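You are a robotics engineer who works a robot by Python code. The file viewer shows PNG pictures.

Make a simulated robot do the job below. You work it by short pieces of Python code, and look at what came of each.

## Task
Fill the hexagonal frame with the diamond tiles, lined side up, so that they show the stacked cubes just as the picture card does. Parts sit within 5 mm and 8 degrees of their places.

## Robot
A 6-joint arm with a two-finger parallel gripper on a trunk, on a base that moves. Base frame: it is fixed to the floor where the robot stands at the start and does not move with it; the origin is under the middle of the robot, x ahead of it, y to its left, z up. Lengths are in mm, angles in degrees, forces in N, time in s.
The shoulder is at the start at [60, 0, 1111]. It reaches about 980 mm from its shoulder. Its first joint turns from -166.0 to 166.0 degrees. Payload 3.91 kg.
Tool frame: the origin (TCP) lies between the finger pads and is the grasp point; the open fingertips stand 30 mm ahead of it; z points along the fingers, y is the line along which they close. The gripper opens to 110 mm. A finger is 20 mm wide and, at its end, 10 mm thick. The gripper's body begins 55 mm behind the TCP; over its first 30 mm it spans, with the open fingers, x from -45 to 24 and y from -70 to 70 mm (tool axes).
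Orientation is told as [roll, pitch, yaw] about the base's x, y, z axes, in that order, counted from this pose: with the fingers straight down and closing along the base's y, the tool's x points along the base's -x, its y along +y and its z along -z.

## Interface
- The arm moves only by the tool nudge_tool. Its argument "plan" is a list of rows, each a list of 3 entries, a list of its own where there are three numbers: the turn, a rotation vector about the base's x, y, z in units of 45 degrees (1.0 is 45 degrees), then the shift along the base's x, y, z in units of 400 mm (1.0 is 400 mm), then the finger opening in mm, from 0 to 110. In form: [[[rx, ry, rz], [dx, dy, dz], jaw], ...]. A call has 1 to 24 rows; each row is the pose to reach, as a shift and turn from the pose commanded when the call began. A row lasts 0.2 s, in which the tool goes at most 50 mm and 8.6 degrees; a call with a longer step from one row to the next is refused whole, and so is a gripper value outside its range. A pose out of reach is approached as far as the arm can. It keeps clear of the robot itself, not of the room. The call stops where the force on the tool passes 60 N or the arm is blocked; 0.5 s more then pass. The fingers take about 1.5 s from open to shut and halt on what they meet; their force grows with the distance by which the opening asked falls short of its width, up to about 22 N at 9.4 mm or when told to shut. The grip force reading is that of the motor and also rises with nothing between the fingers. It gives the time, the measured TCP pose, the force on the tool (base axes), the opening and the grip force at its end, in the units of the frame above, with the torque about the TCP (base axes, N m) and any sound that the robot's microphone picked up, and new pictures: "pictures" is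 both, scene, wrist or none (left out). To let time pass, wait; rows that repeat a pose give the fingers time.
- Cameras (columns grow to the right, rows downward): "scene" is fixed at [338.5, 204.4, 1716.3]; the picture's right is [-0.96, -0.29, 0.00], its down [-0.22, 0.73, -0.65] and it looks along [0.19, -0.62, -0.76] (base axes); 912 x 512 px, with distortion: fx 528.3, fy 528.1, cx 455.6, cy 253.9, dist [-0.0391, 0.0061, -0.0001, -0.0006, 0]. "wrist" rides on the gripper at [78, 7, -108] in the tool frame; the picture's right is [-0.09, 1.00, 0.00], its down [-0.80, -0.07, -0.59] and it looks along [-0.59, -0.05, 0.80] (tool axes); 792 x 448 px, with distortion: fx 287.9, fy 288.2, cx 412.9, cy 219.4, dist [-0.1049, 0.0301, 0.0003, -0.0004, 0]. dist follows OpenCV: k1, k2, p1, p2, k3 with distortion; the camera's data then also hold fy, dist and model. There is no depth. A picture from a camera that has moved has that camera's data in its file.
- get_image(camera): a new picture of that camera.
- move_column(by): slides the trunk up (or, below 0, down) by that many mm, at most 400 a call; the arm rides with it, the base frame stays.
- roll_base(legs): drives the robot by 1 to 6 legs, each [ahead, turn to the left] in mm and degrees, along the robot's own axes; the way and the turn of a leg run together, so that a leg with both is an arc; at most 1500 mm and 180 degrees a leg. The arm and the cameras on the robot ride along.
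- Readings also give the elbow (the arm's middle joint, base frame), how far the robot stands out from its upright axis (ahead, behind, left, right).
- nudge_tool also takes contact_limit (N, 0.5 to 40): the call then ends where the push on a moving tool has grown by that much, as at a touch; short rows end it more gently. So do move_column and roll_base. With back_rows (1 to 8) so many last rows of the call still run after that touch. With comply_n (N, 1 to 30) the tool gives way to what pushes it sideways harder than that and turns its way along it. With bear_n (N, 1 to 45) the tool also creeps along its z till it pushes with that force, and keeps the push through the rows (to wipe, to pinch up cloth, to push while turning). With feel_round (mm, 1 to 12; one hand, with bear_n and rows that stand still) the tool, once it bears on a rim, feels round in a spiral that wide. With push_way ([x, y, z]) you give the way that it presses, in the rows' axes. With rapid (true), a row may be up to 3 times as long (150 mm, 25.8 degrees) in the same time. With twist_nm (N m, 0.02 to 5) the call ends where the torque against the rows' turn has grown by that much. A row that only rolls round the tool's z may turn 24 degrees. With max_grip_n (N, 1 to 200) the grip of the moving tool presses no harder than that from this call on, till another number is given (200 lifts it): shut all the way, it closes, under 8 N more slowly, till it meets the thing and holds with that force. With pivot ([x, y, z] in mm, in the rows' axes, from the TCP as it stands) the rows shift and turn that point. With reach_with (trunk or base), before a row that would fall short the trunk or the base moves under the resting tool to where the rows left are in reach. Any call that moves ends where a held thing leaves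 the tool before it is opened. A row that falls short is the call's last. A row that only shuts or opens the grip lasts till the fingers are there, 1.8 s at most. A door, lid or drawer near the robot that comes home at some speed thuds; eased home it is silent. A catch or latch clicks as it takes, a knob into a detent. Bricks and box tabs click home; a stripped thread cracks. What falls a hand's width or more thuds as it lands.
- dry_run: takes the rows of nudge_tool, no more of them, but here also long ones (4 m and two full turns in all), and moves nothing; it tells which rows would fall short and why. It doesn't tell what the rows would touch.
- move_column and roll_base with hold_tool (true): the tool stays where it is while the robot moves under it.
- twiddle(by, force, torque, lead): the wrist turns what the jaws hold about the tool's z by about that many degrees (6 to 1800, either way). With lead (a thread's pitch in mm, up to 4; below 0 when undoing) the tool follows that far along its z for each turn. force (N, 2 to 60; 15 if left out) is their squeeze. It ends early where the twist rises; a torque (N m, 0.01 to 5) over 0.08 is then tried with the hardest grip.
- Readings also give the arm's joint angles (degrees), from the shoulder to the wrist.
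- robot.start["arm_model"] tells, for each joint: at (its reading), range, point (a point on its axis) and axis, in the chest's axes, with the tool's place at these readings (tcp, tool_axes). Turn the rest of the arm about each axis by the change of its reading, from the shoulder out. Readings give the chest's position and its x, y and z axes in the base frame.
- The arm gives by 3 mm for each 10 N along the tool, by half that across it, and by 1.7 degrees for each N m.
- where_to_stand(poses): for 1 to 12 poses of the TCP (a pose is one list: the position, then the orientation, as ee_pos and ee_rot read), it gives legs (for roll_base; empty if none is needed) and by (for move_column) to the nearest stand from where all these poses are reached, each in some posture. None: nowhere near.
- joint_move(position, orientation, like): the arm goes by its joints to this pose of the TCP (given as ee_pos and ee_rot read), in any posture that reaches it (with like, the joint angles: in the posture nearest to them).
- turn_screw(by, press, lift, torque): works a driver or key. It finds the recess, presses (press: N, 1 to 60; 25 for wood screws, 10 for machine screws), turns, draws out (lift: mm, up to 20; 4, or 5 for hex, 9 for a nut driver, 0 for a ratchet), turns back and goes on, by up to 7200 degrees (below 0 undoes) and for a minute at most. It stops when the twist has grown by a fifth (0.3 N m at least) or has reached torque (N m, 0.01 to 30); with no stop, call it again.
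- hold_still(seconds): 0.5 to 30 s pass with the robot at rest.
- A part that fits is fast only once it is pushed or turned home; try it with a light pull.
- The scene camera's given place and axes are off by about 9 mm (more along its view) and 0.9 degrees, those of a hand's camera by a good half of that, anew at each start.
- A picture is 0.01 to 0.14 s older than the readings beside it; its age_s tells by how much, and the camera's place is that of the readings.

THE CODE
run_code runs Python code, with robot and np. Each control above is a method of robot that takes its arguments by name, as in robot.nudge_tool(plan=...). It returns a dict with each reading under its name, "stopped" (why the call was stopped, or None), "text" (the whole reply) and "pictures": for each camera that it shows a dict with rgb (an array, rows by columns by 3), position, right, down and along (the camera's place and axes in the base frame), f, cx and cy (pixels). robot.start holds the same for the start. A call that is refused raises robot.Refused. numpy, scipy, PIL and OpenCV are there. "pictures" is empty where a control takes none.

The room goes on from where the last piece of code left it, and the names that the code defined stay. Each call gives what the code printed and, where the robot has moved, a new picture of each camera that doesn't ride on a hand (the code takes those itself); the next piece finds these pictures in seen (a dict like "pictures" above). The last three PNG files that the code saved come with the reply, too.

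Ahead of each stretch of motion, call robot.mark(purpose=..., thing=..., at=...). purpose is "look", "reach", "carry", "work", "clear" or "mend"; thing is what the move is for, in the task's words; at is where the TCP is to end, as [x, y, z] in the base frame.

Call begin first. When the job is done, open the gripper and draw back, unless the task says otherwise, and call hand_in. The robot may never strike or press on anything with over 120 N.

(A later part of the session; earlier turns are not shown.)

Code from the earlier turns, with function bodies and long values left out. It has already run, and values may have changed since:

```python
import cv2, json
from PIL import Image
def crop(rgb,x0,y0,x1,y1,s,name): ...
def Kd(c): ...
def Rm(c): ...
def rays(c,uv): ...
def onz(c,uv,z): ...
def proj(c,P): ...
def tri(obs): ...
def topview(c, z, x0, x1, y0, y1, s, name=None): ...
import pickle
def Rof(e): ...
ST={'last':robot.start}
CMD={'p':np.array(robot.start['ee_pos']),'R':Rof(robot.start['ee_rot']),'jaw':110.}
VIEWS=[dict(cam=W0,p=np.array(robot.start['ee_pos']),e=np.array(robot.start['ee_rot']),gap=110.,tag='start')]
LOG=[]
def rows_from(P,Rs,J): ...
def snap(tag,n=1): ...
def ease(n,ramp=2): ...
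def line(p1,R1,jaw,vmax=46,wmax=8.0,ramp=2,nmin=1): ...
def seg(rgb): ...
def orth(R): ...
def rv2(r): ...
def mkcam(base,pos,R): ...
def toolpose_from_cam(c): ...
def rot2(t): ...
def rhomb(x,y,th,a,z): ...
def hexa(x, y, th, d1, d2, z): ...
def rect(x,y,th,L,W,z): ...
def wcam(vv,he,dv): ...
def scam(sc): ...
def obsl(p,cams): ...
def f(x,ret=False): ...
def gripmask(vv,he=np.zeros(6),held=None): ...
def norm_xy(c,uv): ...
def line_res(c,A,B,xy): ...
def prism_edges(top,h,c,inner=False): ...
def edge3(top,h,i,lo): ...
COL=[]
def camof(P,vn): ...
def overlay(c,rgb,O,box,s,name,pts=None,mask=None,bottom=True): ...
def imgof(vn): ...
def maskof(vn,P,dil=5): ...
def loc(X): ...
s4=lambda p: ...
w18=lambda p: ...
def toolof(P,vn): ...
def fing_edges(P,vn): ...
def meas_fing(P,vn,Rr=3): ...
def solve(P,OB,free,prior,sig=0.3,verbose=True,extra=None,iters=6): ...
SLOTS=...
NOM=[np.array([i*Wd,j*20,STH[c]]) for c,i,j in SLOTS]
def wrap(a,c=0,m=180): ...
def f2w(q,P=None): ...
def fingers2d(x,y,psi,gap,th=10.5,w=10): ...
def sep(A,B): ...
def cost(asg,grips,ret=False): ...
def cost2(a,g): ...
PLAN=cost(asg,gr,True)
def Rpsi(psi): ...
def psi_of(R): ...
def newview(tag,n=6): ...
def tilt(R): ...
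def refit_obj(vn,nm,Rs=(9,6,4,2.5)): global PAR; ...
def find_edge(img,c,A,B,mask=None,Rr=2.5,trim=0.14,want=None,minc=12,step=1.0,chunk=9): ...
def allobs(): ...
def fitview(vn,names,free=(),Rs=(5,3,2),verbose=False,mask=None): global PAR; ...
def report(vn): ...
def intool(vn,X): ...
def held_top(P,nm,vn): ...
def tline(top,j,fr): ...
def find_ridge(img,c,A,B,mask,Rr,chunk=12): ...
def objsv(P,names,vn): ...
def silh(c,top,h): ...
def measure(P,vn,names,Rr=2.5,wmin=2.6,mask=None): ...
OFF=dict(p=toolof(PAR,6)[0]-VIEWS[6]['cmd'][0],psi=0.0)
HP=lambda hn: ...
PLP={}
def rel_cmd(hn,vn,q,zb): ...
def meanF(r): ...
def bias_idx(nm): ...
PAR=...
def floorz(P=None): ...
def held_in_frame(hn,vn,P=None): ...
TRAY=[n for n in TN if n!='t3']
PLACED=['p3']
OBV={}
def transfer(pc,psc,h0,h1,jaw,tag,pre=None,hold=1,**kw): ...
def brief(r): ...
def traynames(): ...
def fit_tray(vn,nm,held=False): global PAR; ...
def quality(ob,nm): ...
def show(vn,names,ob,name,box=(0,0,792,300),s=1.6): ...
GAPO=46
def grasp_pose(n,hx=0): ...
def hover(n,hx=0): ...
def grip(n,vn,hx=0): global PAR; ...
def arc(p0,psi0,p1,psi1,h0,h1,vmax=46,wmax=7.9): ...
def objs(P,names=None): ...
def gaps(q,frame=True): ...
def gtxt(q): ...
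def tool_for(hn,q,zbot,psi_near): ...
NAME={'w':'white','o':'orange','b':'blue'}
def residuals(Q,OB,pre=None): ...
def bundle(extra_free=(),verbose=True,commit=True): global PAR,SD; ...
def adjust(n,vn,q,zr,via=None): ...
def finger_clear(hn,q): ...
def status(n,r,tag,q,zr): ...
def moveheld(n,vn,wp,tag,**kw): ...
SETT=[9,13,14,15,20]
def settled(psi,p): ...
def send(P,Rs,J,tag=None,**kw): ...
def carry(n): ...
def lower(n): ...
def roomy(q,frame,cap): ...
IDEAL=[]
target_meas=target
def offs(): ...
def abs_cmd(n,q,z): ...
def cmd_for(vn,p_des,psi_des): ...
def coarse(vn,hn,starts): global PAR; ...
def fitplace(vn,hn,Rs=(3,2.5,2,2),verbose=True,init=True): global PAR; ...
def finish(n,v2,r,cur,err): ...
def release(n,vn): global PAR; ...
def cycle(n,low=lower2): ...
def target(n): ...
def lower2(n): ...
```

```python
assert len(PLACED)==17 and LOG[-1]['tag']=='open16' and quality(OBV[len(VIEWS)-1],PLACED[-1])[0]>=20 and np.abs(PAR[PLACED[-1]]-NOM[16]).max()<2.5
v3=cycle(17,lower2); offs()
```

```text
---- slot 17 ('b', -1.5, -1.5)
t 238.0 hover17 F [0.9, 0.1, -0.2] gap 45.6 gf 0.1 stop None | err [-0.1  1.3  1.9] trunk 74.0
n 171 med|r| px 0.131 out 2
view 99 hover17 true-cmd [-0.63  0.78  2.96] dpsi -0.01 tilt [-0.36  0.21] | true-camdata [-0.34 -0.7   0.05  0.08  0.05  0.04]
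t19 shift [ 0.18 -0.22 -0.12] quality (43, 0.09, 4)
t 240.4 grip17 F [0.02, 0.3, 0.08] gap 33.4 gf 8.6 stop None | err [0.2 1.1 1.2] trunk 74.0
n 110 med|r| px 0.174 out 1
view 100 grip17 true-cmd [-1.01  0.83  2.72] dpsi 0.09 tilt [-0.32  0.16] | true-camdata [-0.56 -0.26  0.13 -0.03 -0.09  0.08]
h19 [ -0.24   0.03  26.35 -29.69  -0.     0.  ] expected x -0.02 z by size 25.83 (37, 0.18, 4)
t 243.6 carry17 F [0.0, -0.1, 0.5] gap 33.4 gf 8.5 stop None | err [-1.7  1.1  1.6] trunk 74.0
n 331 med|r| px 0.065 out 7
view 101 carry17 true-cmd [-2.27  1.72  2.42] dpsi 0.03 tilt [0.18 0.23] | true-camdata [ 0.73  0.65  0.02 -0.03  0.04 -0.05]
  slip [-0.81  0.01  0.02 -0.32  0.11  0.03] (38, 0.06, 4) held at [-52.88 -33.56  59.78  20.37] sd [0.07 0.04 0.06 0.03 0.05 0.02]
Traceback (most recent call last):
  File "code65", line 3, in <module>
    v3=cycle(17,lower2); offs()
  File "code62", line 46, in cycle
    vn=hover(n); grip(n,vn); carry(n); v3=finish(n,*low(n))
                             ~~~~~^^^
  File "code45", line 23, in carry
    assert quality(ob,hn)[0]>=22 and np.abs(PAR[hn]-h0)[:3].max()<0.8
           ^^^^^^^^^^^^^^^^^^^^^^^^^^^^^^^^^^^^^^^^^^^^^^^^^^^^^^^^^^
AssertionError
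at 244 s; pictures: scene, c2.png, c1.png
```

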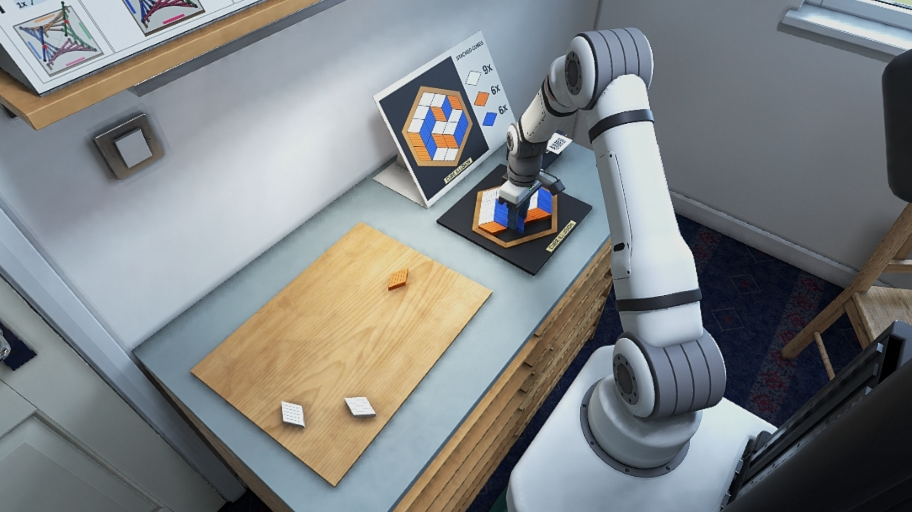

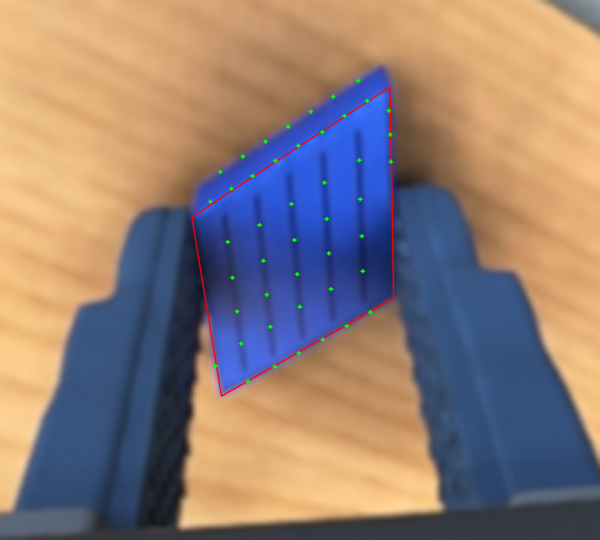

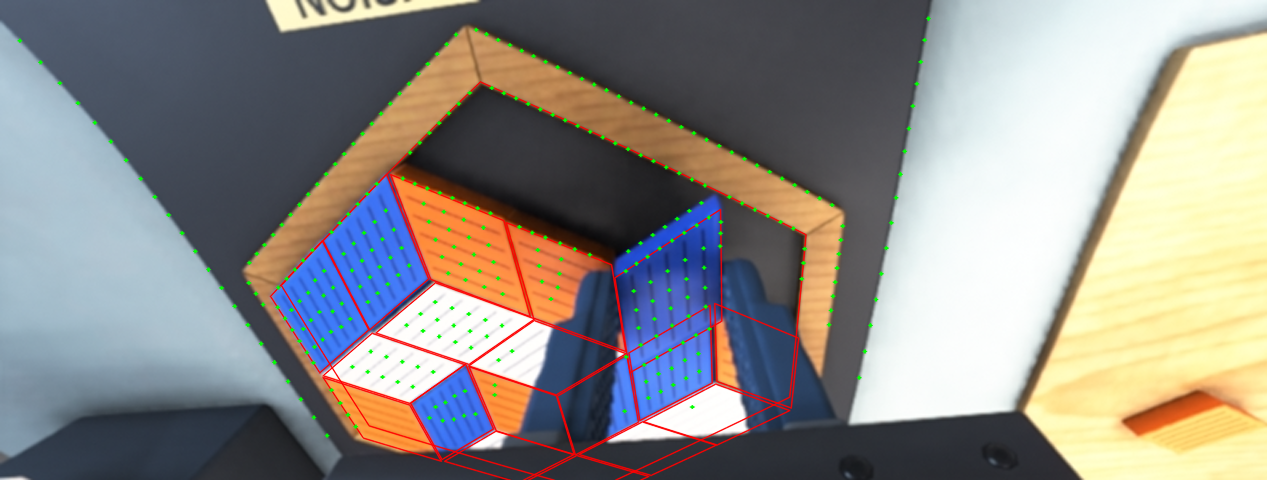

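```python
hg=np.array([-0.24,0.03,26.35,-29.69,0,0])
def rect_held(vn,hn,P,s=12):
    top=held_top(P,hn,vn); c=camof(P,vn); o=top.mean(0); e1=(top[2]-top[1]); e1/=np.linalg.norm(e1); e2=(top[0]-top[1]); e2/=np.linalg.norm(e2)
    a,b=np.meshgrid(np.arange(-26,26,1/s),np.arange(-26,26,1/s),indexing='ij'); uv=proj(c,o+a.reshape(-1,1)*e1+b.reshape(-1,1)*e2).astype(np.float32)
    im=cv2.remap(VIEWS[vn]['cam']['rgb'],uv[:,0].reshape(a.shape),uv[:,1].reshape(a.shape),cv2.INTER_CUBIC)
    im=(255*(im/255.)**.7).astype(np.uint8); h=int(38.8/2*s); m=26*s; cv2.rectangle(im,(m-h,m-h),(m+h,m+h),(255,0,0),1); cv2.line(im,(0,m),(20,m),(255,255,0),1)
    return im
Q=dict(PAR); Q['h19']=hg
Image.fromarray(np.hstack([rect_held(100,'h19',Q),rect_held(101,'h19',Q),rect_held(101,'h19',PAR)])).save('c1.png')
```

```text
at 244 s; pictures: c1.png
```

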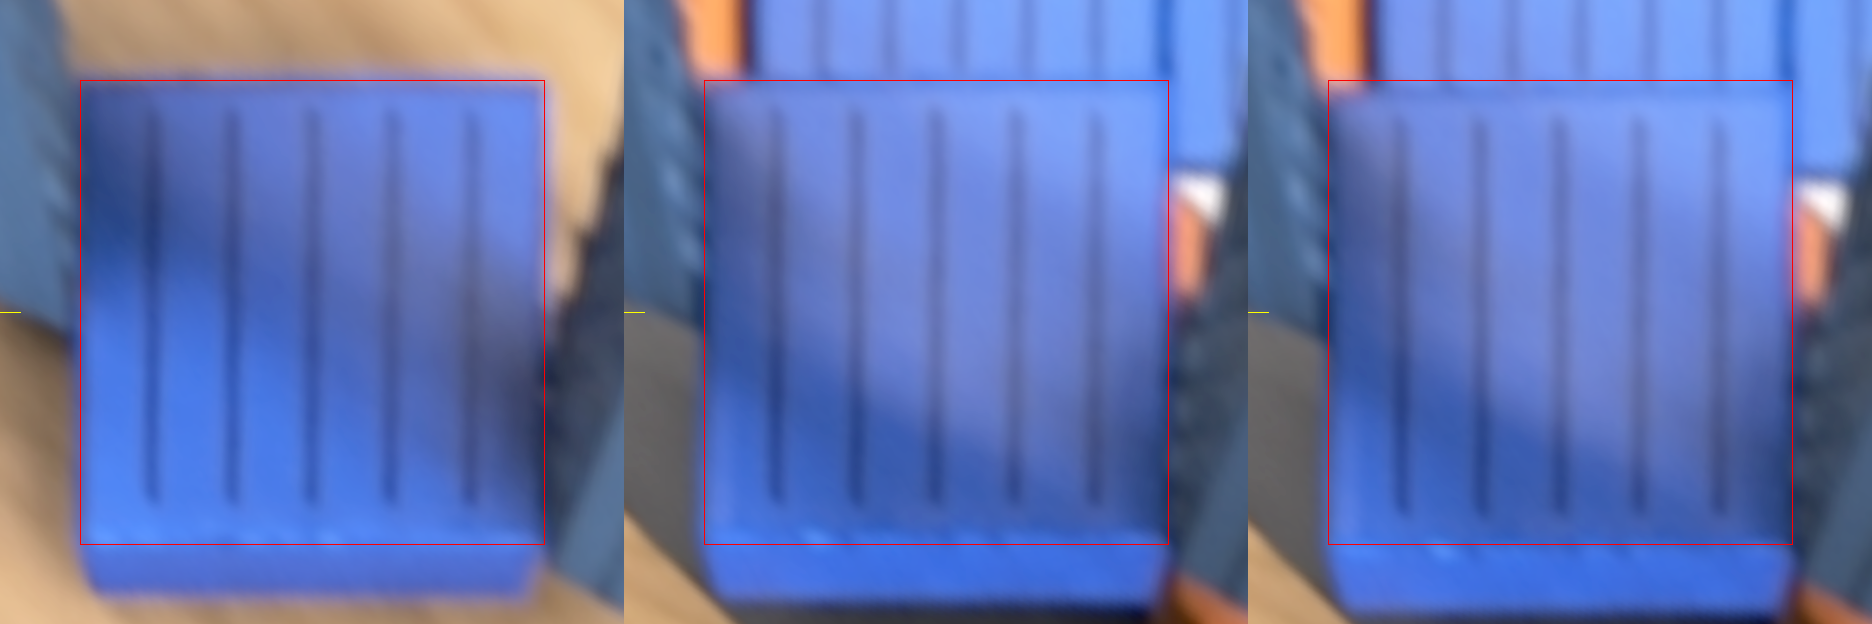

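```python
PAR['h19'][0]=-0.65
HP=lambda hn:(PAR[hn].copy(),np.array([.04 if hn=='h19' else 1,.3,.15,.5,.3,.3]))
v3=finish(17,*lower2(17)); offs()
```

```text
target [-51.46 -28.9   60.  ] {'p15': 1.41, 'p17': 0.33, 'p12': 0.82, 'p7': 1.75, 'p11': 1.64} via [-1.  -3.7] [ 0.3 -1. ] {'p15': 1.75, 'p17': 1.36, 'p12': 1.57, 'p7': 2.5, 'p11': 1.35, 'w240': 1.76} release at 5.1
t 244.8 lower17 F [-0.6, -0.2, 0.0] gap 33.4 gf 8.5 stop None | err [-0.6  1.9  0.8] trunk 74.0
n 345 med|r| px 0.082 out 4
view 102 lower17 true-cmd [-0.98  2.04  2.62] dpsi -0.14 tilt [0.19 0.23] | true-camdata [-0.78 -0.02  0.59 -0.02  0.04  0.  ]
  F uvz [ 0.4  -0.49  0.  ] held at [-51.89 -30.13  59.96  10.52] err [-0.72 -0.2  -0.04  1.32] {'p15': 1.82, 'p17': 1.18, 'p12': 1.38, 'p11': 2.07, 'w240': 1.22}
t 245.8 home17 F [1.2, -0.1, 0.1] gap 33.4 gf 8.1 stop None | err [-0.2  2.2 -0. ] trunk 74.0
n 352 med|r| px 0.084 out 7
view 103 home17 true-cmd [-0.76  2.05  2.47] dpsi -0.18 tilt [0.18 0.22] | true-camdata [-0.67  0.93 -0.57  0.03  0.03  0.02]
  F uvz [-0.33  1.16  0.1 ] held at [-51.47 -28.49  60.03   5.01] err [-0.01  0.41  0.03 -0.11] {'p15': 1.43, 'p17': -0.03, 'p12': 0.81, 'p7': 1.56, 'p11': 1.67}
t 246.6 open17 F [-0.09, 0.05, -0.06] gap 45.6 gf 0.0 stop None | err [-0.1  2.2 -0.2] trunk 74.0
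n 333 med|r| px 0.077 out 1
   moved? p19 [-0.1  -0.64 -0.2 ] [0.04 0.11 0.16]
view 104 released17 true-cmd [-0.61  2.05  2.21] dpsi -0.18 tilt [0.2  0.24] | true-camdata [-0.51  0.94 -0.73  0.05  0.04  0.02]
PLACED 17 p19 [-51.57 -29.13  59.83] drift [-0.1  -0.64 -0.2 ] off nominal [ 0.39  0.87 -0.17] {'p15': 1.38, 'p17': 0.48, 'p12': 0.7, 'p7': 1.99, 'p11': 1.69, 'w240': 2.25} (34, 0.05, 2)
{0: [-0.2, 0.6, 0.0], 1: [-0.0, 0.3, -0.2], 2: [-0.4, 0.5, 0.1], 3: [0.2, 0.9, 0.1], 4: [0.1, 0.8, -0.0], 5: [0.3, -0.3, -0.0], 6: [0.4, 1.2, -0.1], 7: [0.9, 1.5, 0.2], 8: [1.2, 1.0, -0.0], 9: [0.4, 0.3, 0.3], 10: [0.1, 0.8, -0.0], 11: [0.9, 1.6, 0.0], 12: [-0.6, 1.4, -0.0], 13: [0.3, -0.1, 0.0], 14: [0.9, 0.5, 0.1], 15: [1.1, 1.0, -0.7], 16: [1.4, 1.4, -0.0], 17: [0.4, 0.9, -0.2]}
at 247 s; pictures: scene, c2.png, c3.png
```

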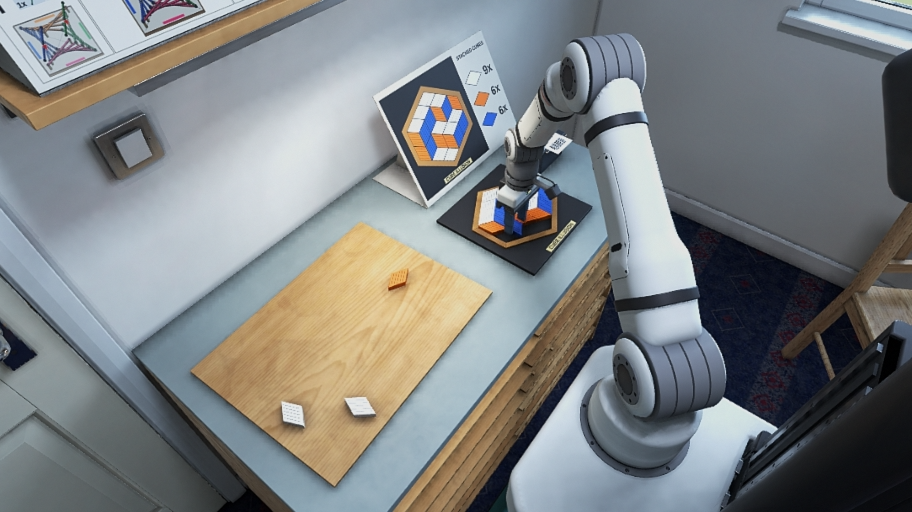

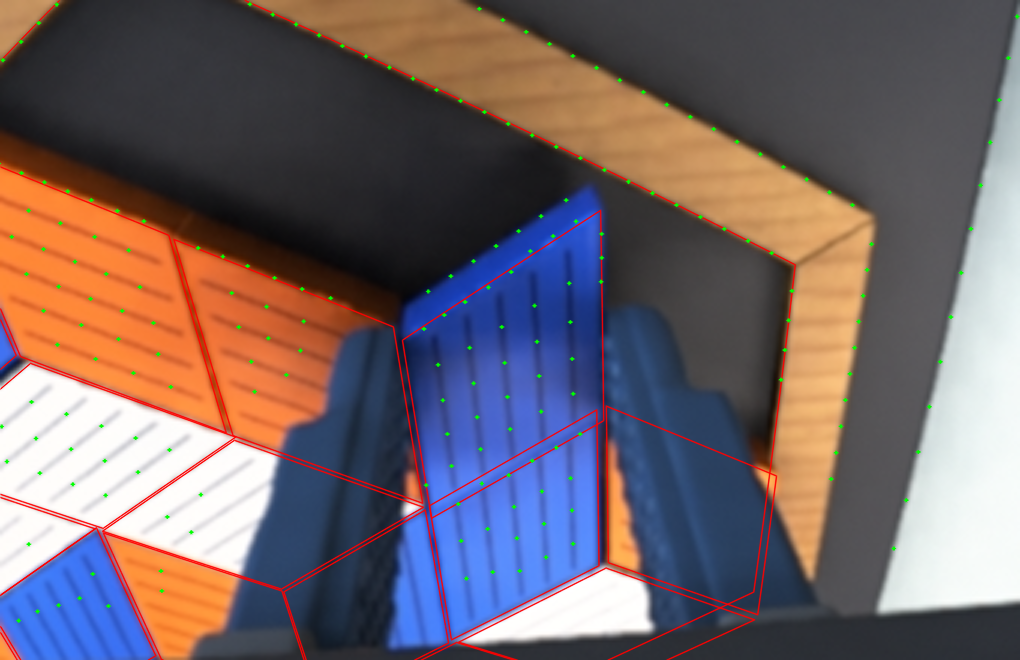

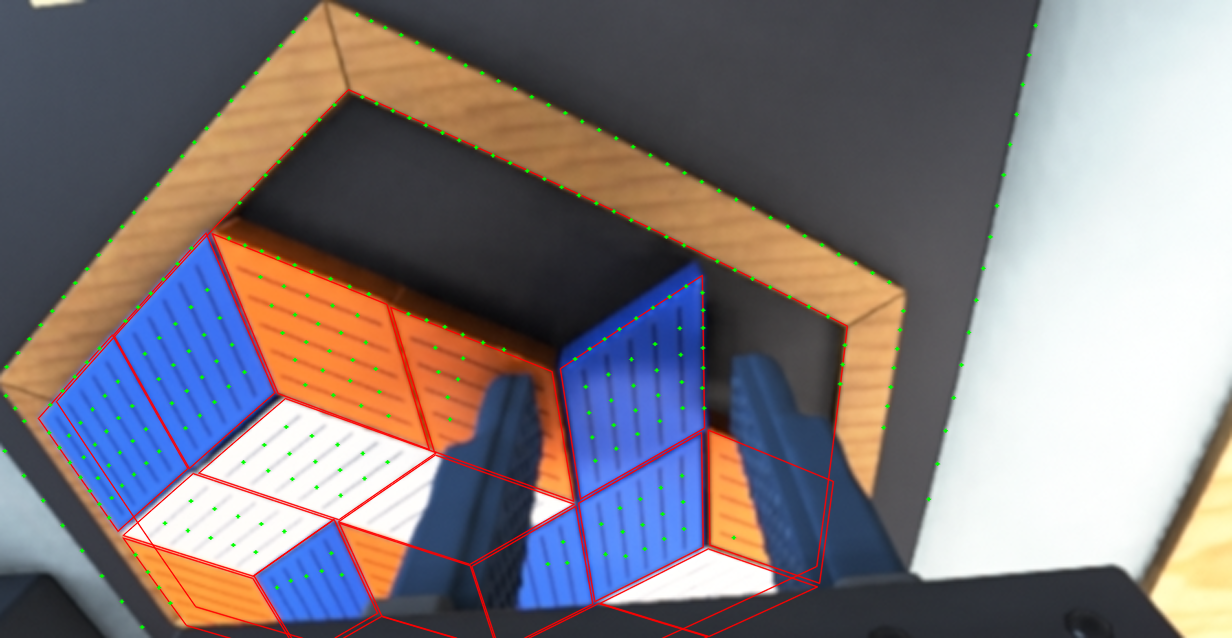

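```python
IDEAL[18]=NOM[18]+[0.45,0.6,0]
v3=cycle(18,lower2); offs()
```

```text
---- slot 18 ('o', -2.5, -1.5)
t 249.8 hover18 F [0.2, 0.1, 0.6] gap 45.6 gf 0.0 stop None | err [-1.3  0.7  0.5] trunk 74.0
n 113 med|r| px 0.116 out 7
view 105 hover18 true-cmd [-1.7   0.98  2.58] dpsi 0.01 tilt [-0.24 -0.24] | true-camdata [-1.27  1.36  0.94 -0.07  0.07  0.1 ]
t10 shift [ 0.22 -0.3   0.16] quality (44, 0.14, 4)
t 252.0 grip18 F [-0.2, 0.1, -0.08] gap 33.3 gf 11.0 stop None | err [-0.5 -0.2  2. ] trunk 74.0
n 56 med|r| px 0.073 out 5
view 106 grip18 true-cmd [-1.42  0.82  2.21] dpsi -0.17 tilt [-0.19 -0.11] | true-camdata [-1.23  0.21  0.63 -0.01  0.01  0.03]
h10 [-0.39  0.05 25.94 30.15  0.   -0.  ] expected x 0.04 z by size 25.56 (34, 0.17, 3)
t 254.7 carry18 F [0.3, 0.5, 0.1] gap 33.3 gf 10.2 stop None | err [0.4 0.6 0. ] trunk 74.0
n 379 med|r| px 0.062 out 7
view 107 carry18 true-cmd [0.14 0.2  2.38] dpsi -0.04 tilt [-0.21  0.1 ] | true-camdata [-0.88  1.04 -0.25  0.08  0.1  -0.04]
  slip [ 0.08 -0.17 -0.03  0.18 -0.08  0.03] (36, 0.06, 3) held at [-86.91 -29.54 120.25  19.73] sd [0.08 0.04 0.09 0.03 0.05 0.02]
  target [-86.15 -29.4  120.  ] {'p17': 1.89, 'p12': 0.41, 'p19': 0.64, 'w180': 1.43, 'w240': 1.66} via [-2.  -1.4] [-0.4 -0.4] {'p17': 2.4, 'p12': 0.91, 'p19': 1.01, 'w180': 1.06, 'w240': 1.15} release at 5.6
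t 255.9 lower18 F [0.0, -0.3, -0.8] gap 33.3 gf 10.0 stop None | err [ 1.1 -0.5  0.1] trunk 74.0
n 374 med|r| px 0.068 out 4
view 108 lower18 true-cmd [-0.74  1.01  2.14] dpsi -0.25 tilt [-0.17  0.13] | true-camdata [-0.05  1.5   0.07  0.1   0.07  0.04]
  F uvz [ 0.28  0.1  -0.8 ] held at [-86.12 -29.95 119.81   9.83] err [ 0.4  -0.18 -0.19  0.63] {'p17': 2.39, 'p12': 0.78, 'p19': 0.61, 'w180': 1.43, 'w240': 1.1}
t 257.1 home18 F [-0.4, -0.4, -0.1] gap 33.3 gf 10.4 stop None | err [1.1 2.4 0.7] trunk 74.0
n 365 med|r| px 0.068 out 3
view 109 home18 true-cmd [-0.18  1.24  1.83] dpsi -0.23 tilt [-0.18  0.15] | true-camdata [ 0.75  0.55  0.98  0.11  0.05 -0.32]
  F uvz [ 0.51 -0.24 -0.1 ] held at [-86.63 -28.89 120.03   5.28] err [-0.48  0.51  0.03 -0.31] {'p17': 2.0, 'p12': 0.42, 'p19': 1.15, 'w180': 0.94, 'w240': 1.86}
t 257.9 open18 F [-0.08, 0.1, -0.02] gap 46.3 gf 0.1 stop None | err [-0.5  0.3  0.6] trunk 74.0
n 358 med|r| px 0.069 out 1
   moved? p10 [0.09 0.42 0.44] [0.13 0.1  0.19]
view 110 released18 true-cmd [0.01 1.16 2.25] dpsi 0.07 tilt [-0.15  0.18] | true-camdata [ 1.31  0.69 -1.02  0.16  0.17  0.03]
PLACED 18 p10 [-86.55 -28.46 120.48] drift [0.09 0.42 0.44] off nominal [0.06 1.54 0.48] {'p17': 2.03, 'p12': 0.41, 'p19': 0.89, 'w180': 0.8, 'w240': 2.19} (33, 0.05, 2)
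{0: [-0.2, 0.6, 0.0], 1: [-0.0, 0.3, -0.2], 2: [-0.4, 0.5, 0.1], 3: [0.2, 0.9, 0.1], 4: [0.1, 0.8, -0.0], 5: [0.3, -0.3, -0.0], 6: [0.4, 1.2, -0.1], 7: [0.9, 1.5, 0.2], 8: [1.2, 1.0, -0.0], 9: [0.5, 0.7, 0.6], 10: [0.1, 0.8, -0.0], 11: [0.9, 1.6, 0.0], 12: [-0.6, 1.4, -0.0], 13: [0.3, -0.1, 0.0], 14: [0.9, 0.5, 0.1], 15: [1.1, 1.0, -0.7], 16: [1.4, 1.4, -0.2], 17: [0.3, 1.1, 0.2], 18: [0.1, 1.5, 0.5]}
at 258 s; pictures: scene, c1.png, c2.png, c3.png
```

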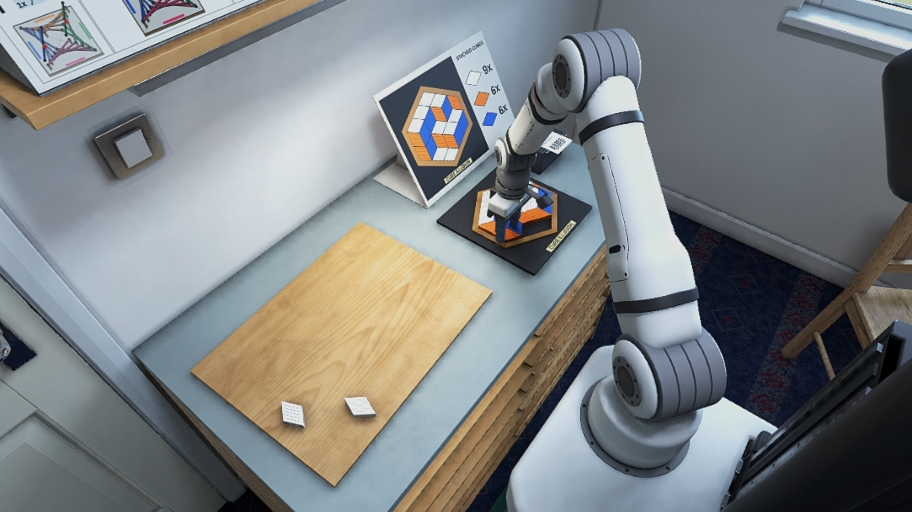

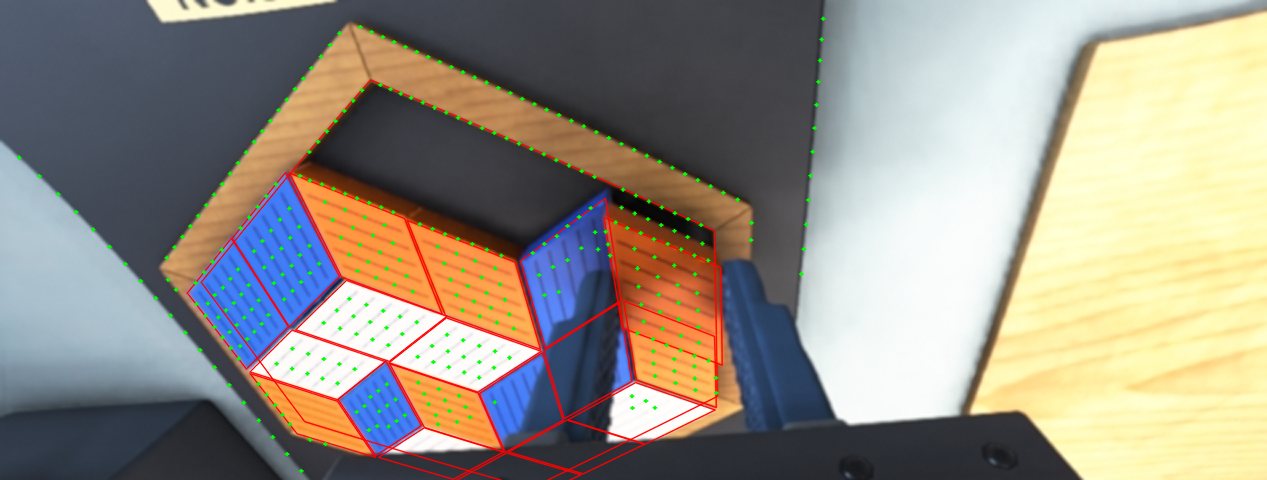

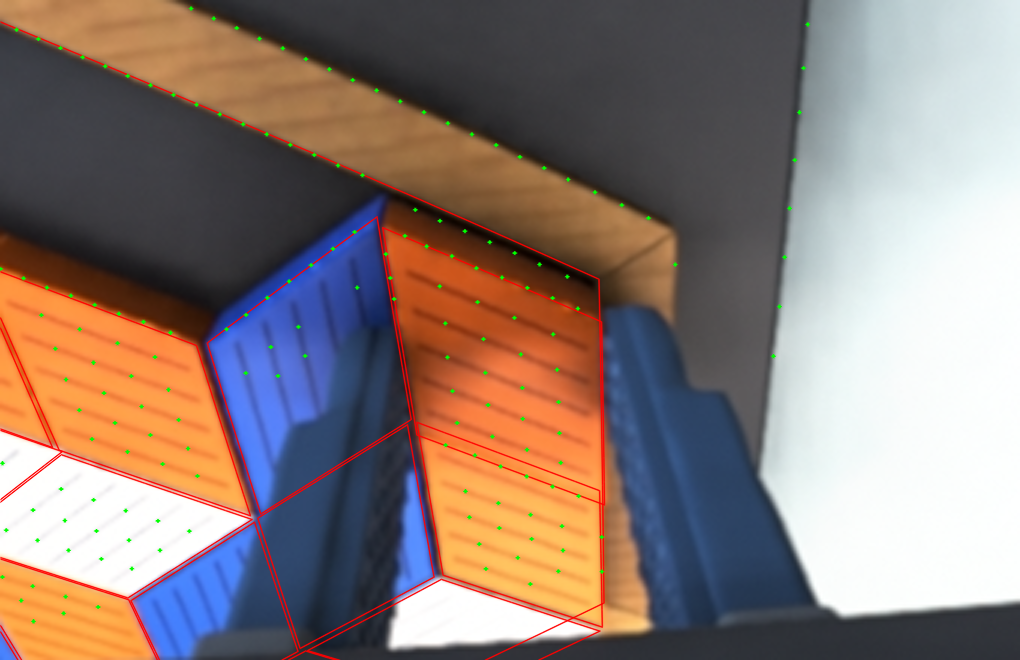

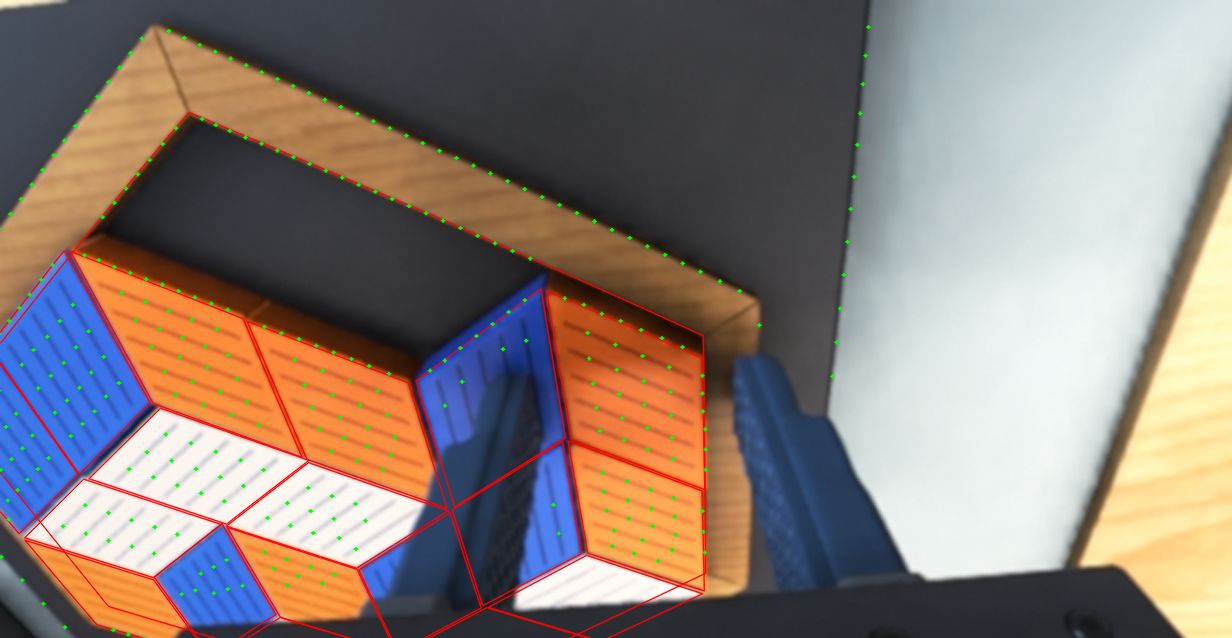

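```python
IDEAL[19]=NOM[19]+[-0.15,1.25,0]; OFF['p']=np.array([-1.4,1.0,2.1])
v3=cycle(19,lower2); offs()
```

```text
---- slot 19 ('w', -1, -3)
t 261.6 hover19 F [-0.7, -0.2, -0.1] gap 46.3 gf 0.1 stop None | err [-2.1  1.4  0.1] trunk 74.0
n 124 med|r| px 0.149 out 6
view 111 hover19 true-cmd [-2.79  0.15  2.64] dpsi 0.15 tilt [-0.19  0.23] | true-camdata [ 0.45  0.27  0.69 -0.06  0.23  0.04]
t4 shift [ 2.46 -0.2   0.46] quality (44, 0.09, 4)
t 263.9 grip19 F [-0.03, -0.01, -0.04] gap 33.6 gf 8.4 stop None | err [-0.8  0.7  0.5] trunk 74.0
n 72 med|r| px 0.112 out 1
view 112 grip19 true-cmd [-1.1  -0.37  2.6 ] dpsi -0.13 tilt [-0.18  0.27] | true-camdata [ 1.   -0.32  0.31  0.04  0.07  0.09]
h4 [ 1.11 -0.   26.16 30.06 -0.   -0.  ] expected x 1.33 z by size 25.83 (37, 0.11, 3)
t 267.9 carry19 F [0.3, 0.7, -0.9] gap 33.6 gf 7.9 stop None | err [-0.6  0.5  0.6] trunk 74.0
n 470 med|r| px 0.113 out 15
view 113 carry19 true-cmd [-0.8   0.68  2.17] dpsi -0.16 tilt [-0.12  0.19] | true-camdata [ 0.01  1.02 -0.03  0.04  0.2   0.09]
  slip [-0.22  0.06  0.04 -0.16  0.23  0.03] (32, 0.11, 4) held at [-34.35 -61.54  -0.19  19.65] sd [0.04 0.04 0.07 0.03 0.03 0.02]
  target [-34.79 -58.75   0.  ] {'p14': 2.29, 'p11': 1.66, 'p19': 0.35, 'p10': 1.37, 'w240': 1.92} via [-0.4 -2.7] [ 1. -1.] {'p14': 1.74, 'p11': 2.07, 'p19': 1.72, 'w240': 1.51} release at 5.3
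t 269.1 lower19 F [-0.2, 0.2, -0.3] gap 33.6 gf 8.7 stop None | err [-0.5  2.   0.5] trunk 74.0
n 466 med|r| px 0.113 out 6
view 114 lower19 true-cmd [-0.96  2.37  2.31] dpsi -0.44 tilt [-0.13  0.18] | true-camdata [-0.52 -0.82  0.47 -0.11  0.12 -0.02]
  F uvz [-0.12 -0.26 -0.3 ] held at [-34.43 -60.51  -0.46   9.95] err [-0.59 -0.73 -0.46  0.75] {'p19': 1.85, 'w240': 0.5}
t 270.3 home19 F [-0.2, 0.0, 0.7] gap 33.6 gf 7.7 stop None | err [-1.   1.6  3.2] trunk 74.0
n 472 med|r| px 0.102 out 4
view 115 home19 true-cmd [-0.97  1.64  2.38] dpsi -0.14 tilt [-0.08  0.22] | true-camdata [-1.3  -0.87  0.08 -0.02  0.27 -0.02]
  F uvz [ 0.07 -0.19  0.7 ] held at [-34.25 -58.32   0.05   5.41] err [0.54 0.43 0.05 0.11] {'p14': 1.78, 'p11': 1.01, 'p19': 0.32, 'p10': 1.24}
t 271.1 open19 F [-0.3, -0.01, -0.25] gap 45.8 gf 0.0 stop None | err [-0.9  1.4  2.9] trunk 74.0
n 461 med|r| px 0.082 out 3
view 116 released19 true-cmd [-1.06  1.81  2.49] dpsi -0.14 tilt [-0.09  0.22] | true-camdata [-1.57 -0.43  0.49 -0.05  0.26 -0.02]
PLACED 19 p4 [-33.96 -57.95  -0.14] drift [ 0.29  0.37 -0.19] off nominal [ 0.68  2.05 -0.14] {'p14': 1.49, 'p11': 0.65, 'p19': 0.1, 'p10': 1.51} (34, 0.05, 2)
{0: [-0.2, 0.6, 0.0], 1: [-0.0, 0.3, -0.2], 2: [-0.4, 0.5, 0.1], 3: [0.2, 0.9, 0.1], 4: [0.1, 0.8, -0.0], 5: [0.3, -0.3, -0.0], 6: [0.4, 1.2, -0.1], 7: [0.9, 1.5, 0.2], 8: [1.2, 1.0, -0.0], 9: [0.5, 0.7, 0.6], 10: [0.1, 0.8, -0.0], 11: [0.8, 1.7, 0.1], 12: [-0.6, 1.6, -0.0], 13: [0.3, -0.1, 0.0], 14: [0.9, 0.5, 0.1], 15: [1.1, 1.0, -0.8], 16: [1.4, 1.5, -0.1], 17: [0.4, 1.1, -0.1], 18: [0.1, 1.6, 0.5], 19: [0.7, 2.1, -0.1]}
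at 271 s; pictures: scene, c1.png, c2.png, c3.png
```

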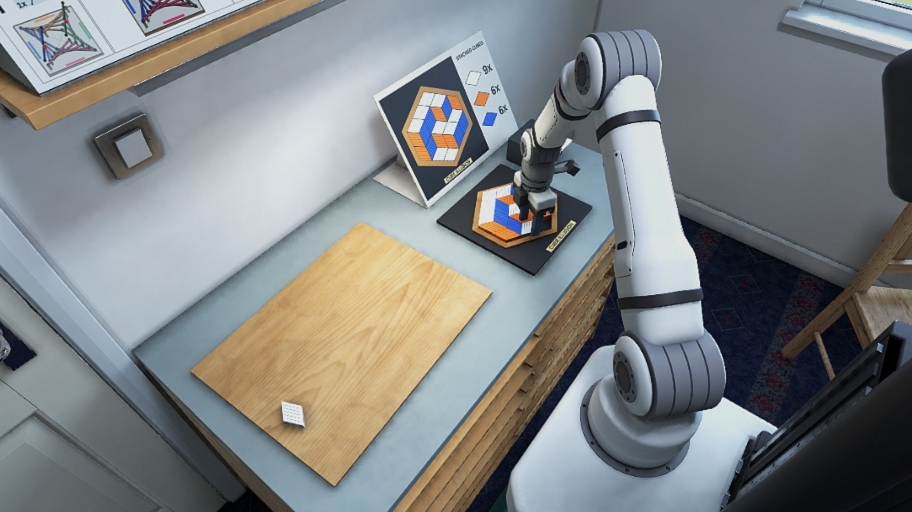

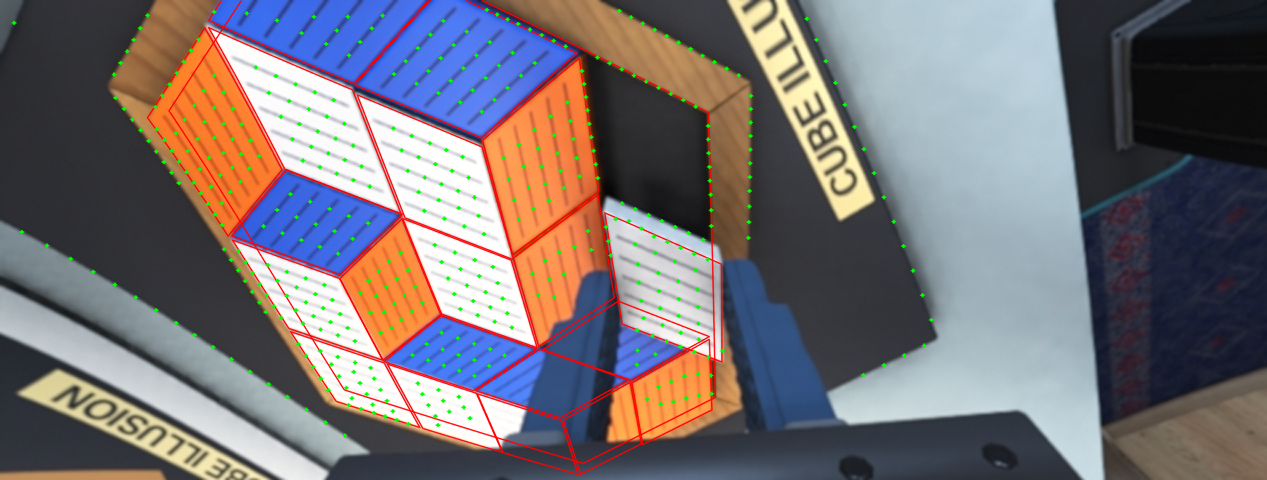

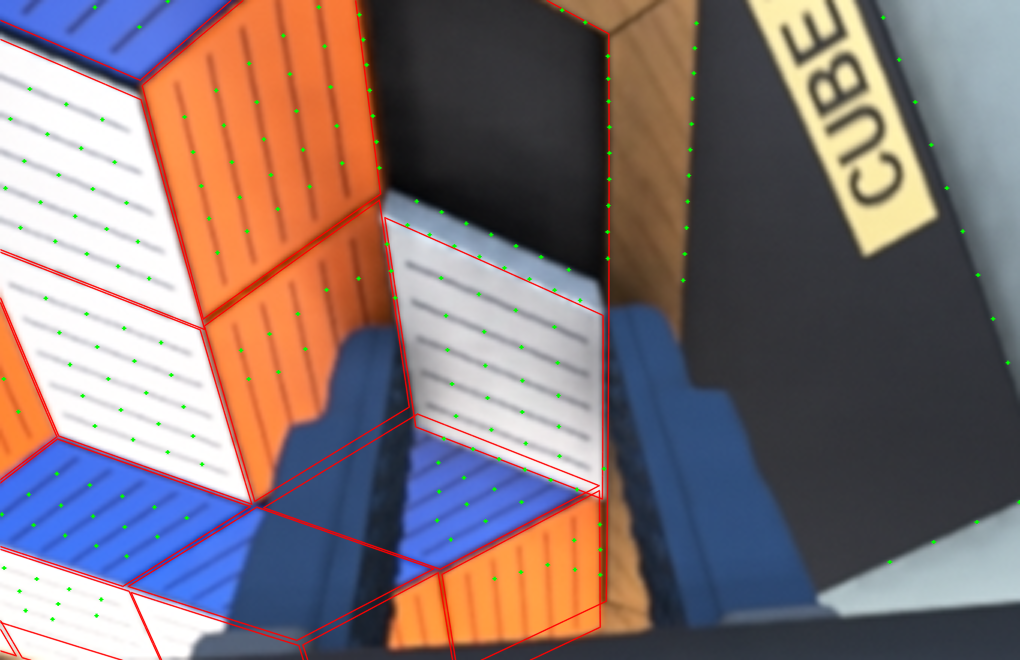

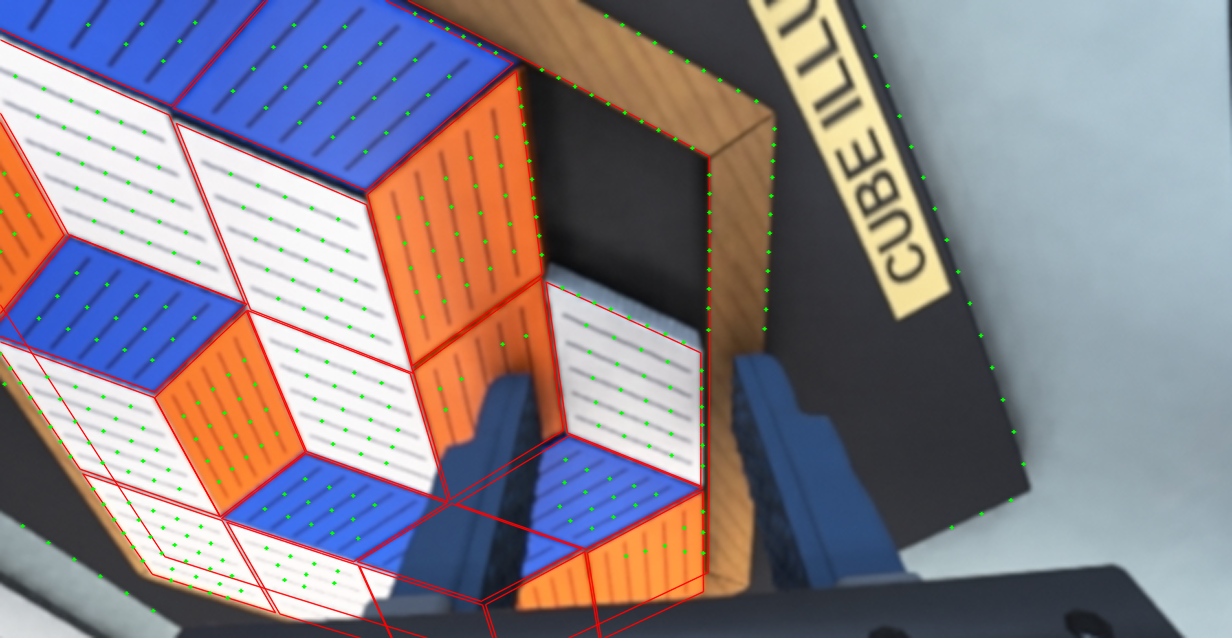

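```python
IDEAL[20]=NOM[20]+[0,0.75,0]; print(gtxt(IDEAL[20]))
v3=cycle(20,lower2); offs()
```

```text
{'p20': 2.18, 'p14': 1.2, 'p11': 2.06, 'p4': 1.5, 'w240': 1.56, 'w300': 1.56}
---- slot 20 ('w', 0, -4)
t 275.5 hover20 F [-0.6, -0.7, 0.0] gap 45.8 gf 0.1 stop None | err [-0.1  0.3  1.4] trunk 74.0
n 77 med|r| px 0.063 out 0
view 117 hover20 true-cmd [-1.53  0.8   2.64] dpsi -0.04 tilt [-0.4   0.24] | true-camdata [-0.69 -0.36 -0.18 -0.02  0.01 -0.04]
t6 shift [ 0.49 -0.3  -0.14] quality (43, 0.06, 4)
t 277.8 grip20 F [-0.17, -0.02, 0.05] gap 33.4 gf 8.1 stop None | err [ 0.3  1.6 -0.3] trunk 74.0
n 25 med|r| px 0.049 out 0
view 118 grip20 true-cmd [-1.95 -0.12  1.69] dpsi -0.34 tilt [-0.35  0.29] | true-camdata [-1.35 -0.81  1.59  0.02  0.01  0.06]
h6 [  0.23   0.    25.25 -29.88  -0.     0.  ] expected x -0.69 z by size 24.51 (35, 0.14, 4)
t 282.3 carry20 F [0.5, 0.3, 0.1] gap 33.4 gf 8.3 stop None | err [-0.9 -1.1  1. ] trunk 74.0
n 359 med|r| px 0.066 out 2
view 119 carry20 true-cmd [-2.19 -0.86  2.3 ] dpsi -0.18 tilt [0.22 0.38] | true-camdata [ 0.68  0.21 -0.45 -0.03  0.01 -0.11]
  slip [-0.21  0.02 -0.09 -0.09 -0.15 -0.05] (38, 0.08, 4) held at [  1.96 -81.24  -0.14  19.81] sd [0.05 0.08 0.11 0.05 0.04 0.03]
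  target [  0.   -79.25   0.  ] {'p20': 2.22, 'p14': 1.14, 'p11': 1.99, 'p4': 1.39, 'w240': 1.56, 'w300': 1.56} via [-0.4 -1.4] [-0.4 -0. ] {'p14': 1.36, 'p11': 2.21, 'p4': 1.24, 'w240': 1.34, 'w300': 1.71} release at 6.3
t 283.9 lower20 F [-0.1, -0.2, -1.0] gap 33.4 gf 8.3 stop None | err [-0.7  0.2  0.6] trunk 74.0
n 354 med|r| px 0.064 out 8
view 120 lower20 true-cmd [-1.13  0.2   1.5 ] dpsi -0.23 tilt [0.16 0.38] | true-camdata [ 1.39  1.07  0.17 -0.02  0.17 -0.07]
  F uvz [ 0.22 -0.02 -1.  ] held at [  0.26 -79.1    0.03   8.79] err [ 0.63  0.19  0.03 -0.41] {'p20': 1.93, 'p14': 0.81, 'p11': 1.74, 'p4': 1.38, 'w240': 1.81, 'w300': 1.56}
t 284.9 home20 F [0.2, 0.0, -0.4] gap 33.4 gf 8.5 stop None | err [-1.6 -0.   0.1] trunk 74.0
n 338 med|r| px 0.058 out 6
view 121 home20 true-cmd [-2.    0.69  1.54] dpsi -0.2 tilt [0.16 0.36] | true-camdata [ 0.36  0.89  0.97 -0.04  0.14 -0.03]
  F uvz [-0.07  0.19 -0.4 ] held at [ -0.27 -80.28  -0.12   6.41] err [-0.27 -1.03 -0.12  0.07] {'p20': 2.47, 'p14': 2.2, 'p4': 2.16, 'w240': 0.51, 'w300': 0.74}
t 285.4 open20 F [-0.05, 0.29, -0.44] gap 46.4 gf 0.1 stop None | err [-1.5  0.2  0.2] trunk 74.0
n 323 med|r| px 0.052 out 7
   moved? p6 [0.14 0.34 1.02] [0.13 0.07 0.17]
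view 122 released20 true-cmd [-2.7   1.14  0.95] dpsi -0.21 tilt [0.23 0.33] | true-camdata [-0.42  1.08  0.25  0.05  0.09 -0.03]
PLACED 20 p6 [ -0.14 -79.95   0.9 ] drift [0.14 0.34 1.02] off nominal [-0.14  0.05  0.9 ] {'p20': 2.24, 'p14': 1.24, 'p4': 1.72, 'w240': 0.44, 'w300': 0.88} (32, 0.05, 2)
{0: [-0.2, 0.6, 0.0], 1: [-0.0, 0.3, -0.2], 2: [-0.4, 0.5, 0.1], 3: [0.2, 0.9, 0.1], 4: [0.1, 0.8, -0.0], 5: [0.3, -0.3, -0.0], 6: [0.4, 1.2, -0.1], 7: [0.9, 1.5, 0.2], 8: [1.2, 1.0, -0.0], 9: [0.5, 0.7, 0.6], 10: [0.1, 0.8, -0.0], 11: [0.8, 1.7, 0.1], 12: [-0.6, 1.6, -0.0], 13: [0.3, -0.1, 0.0], 14: [0.9, 0.2, 0.1], 15: [1.0, 0.9, -0.8], 16: [1.4, 1.4, 0.0], 17: [0.4, 1.1, -0.0], 18: [0.1, 1.6, 0.5], 19: [0.5, 1.7, -0.2], 20: [-0.1, 0.1, 0.9]}
at 285 s; pictures: scene, c1.png, c2.png, c3.png
```

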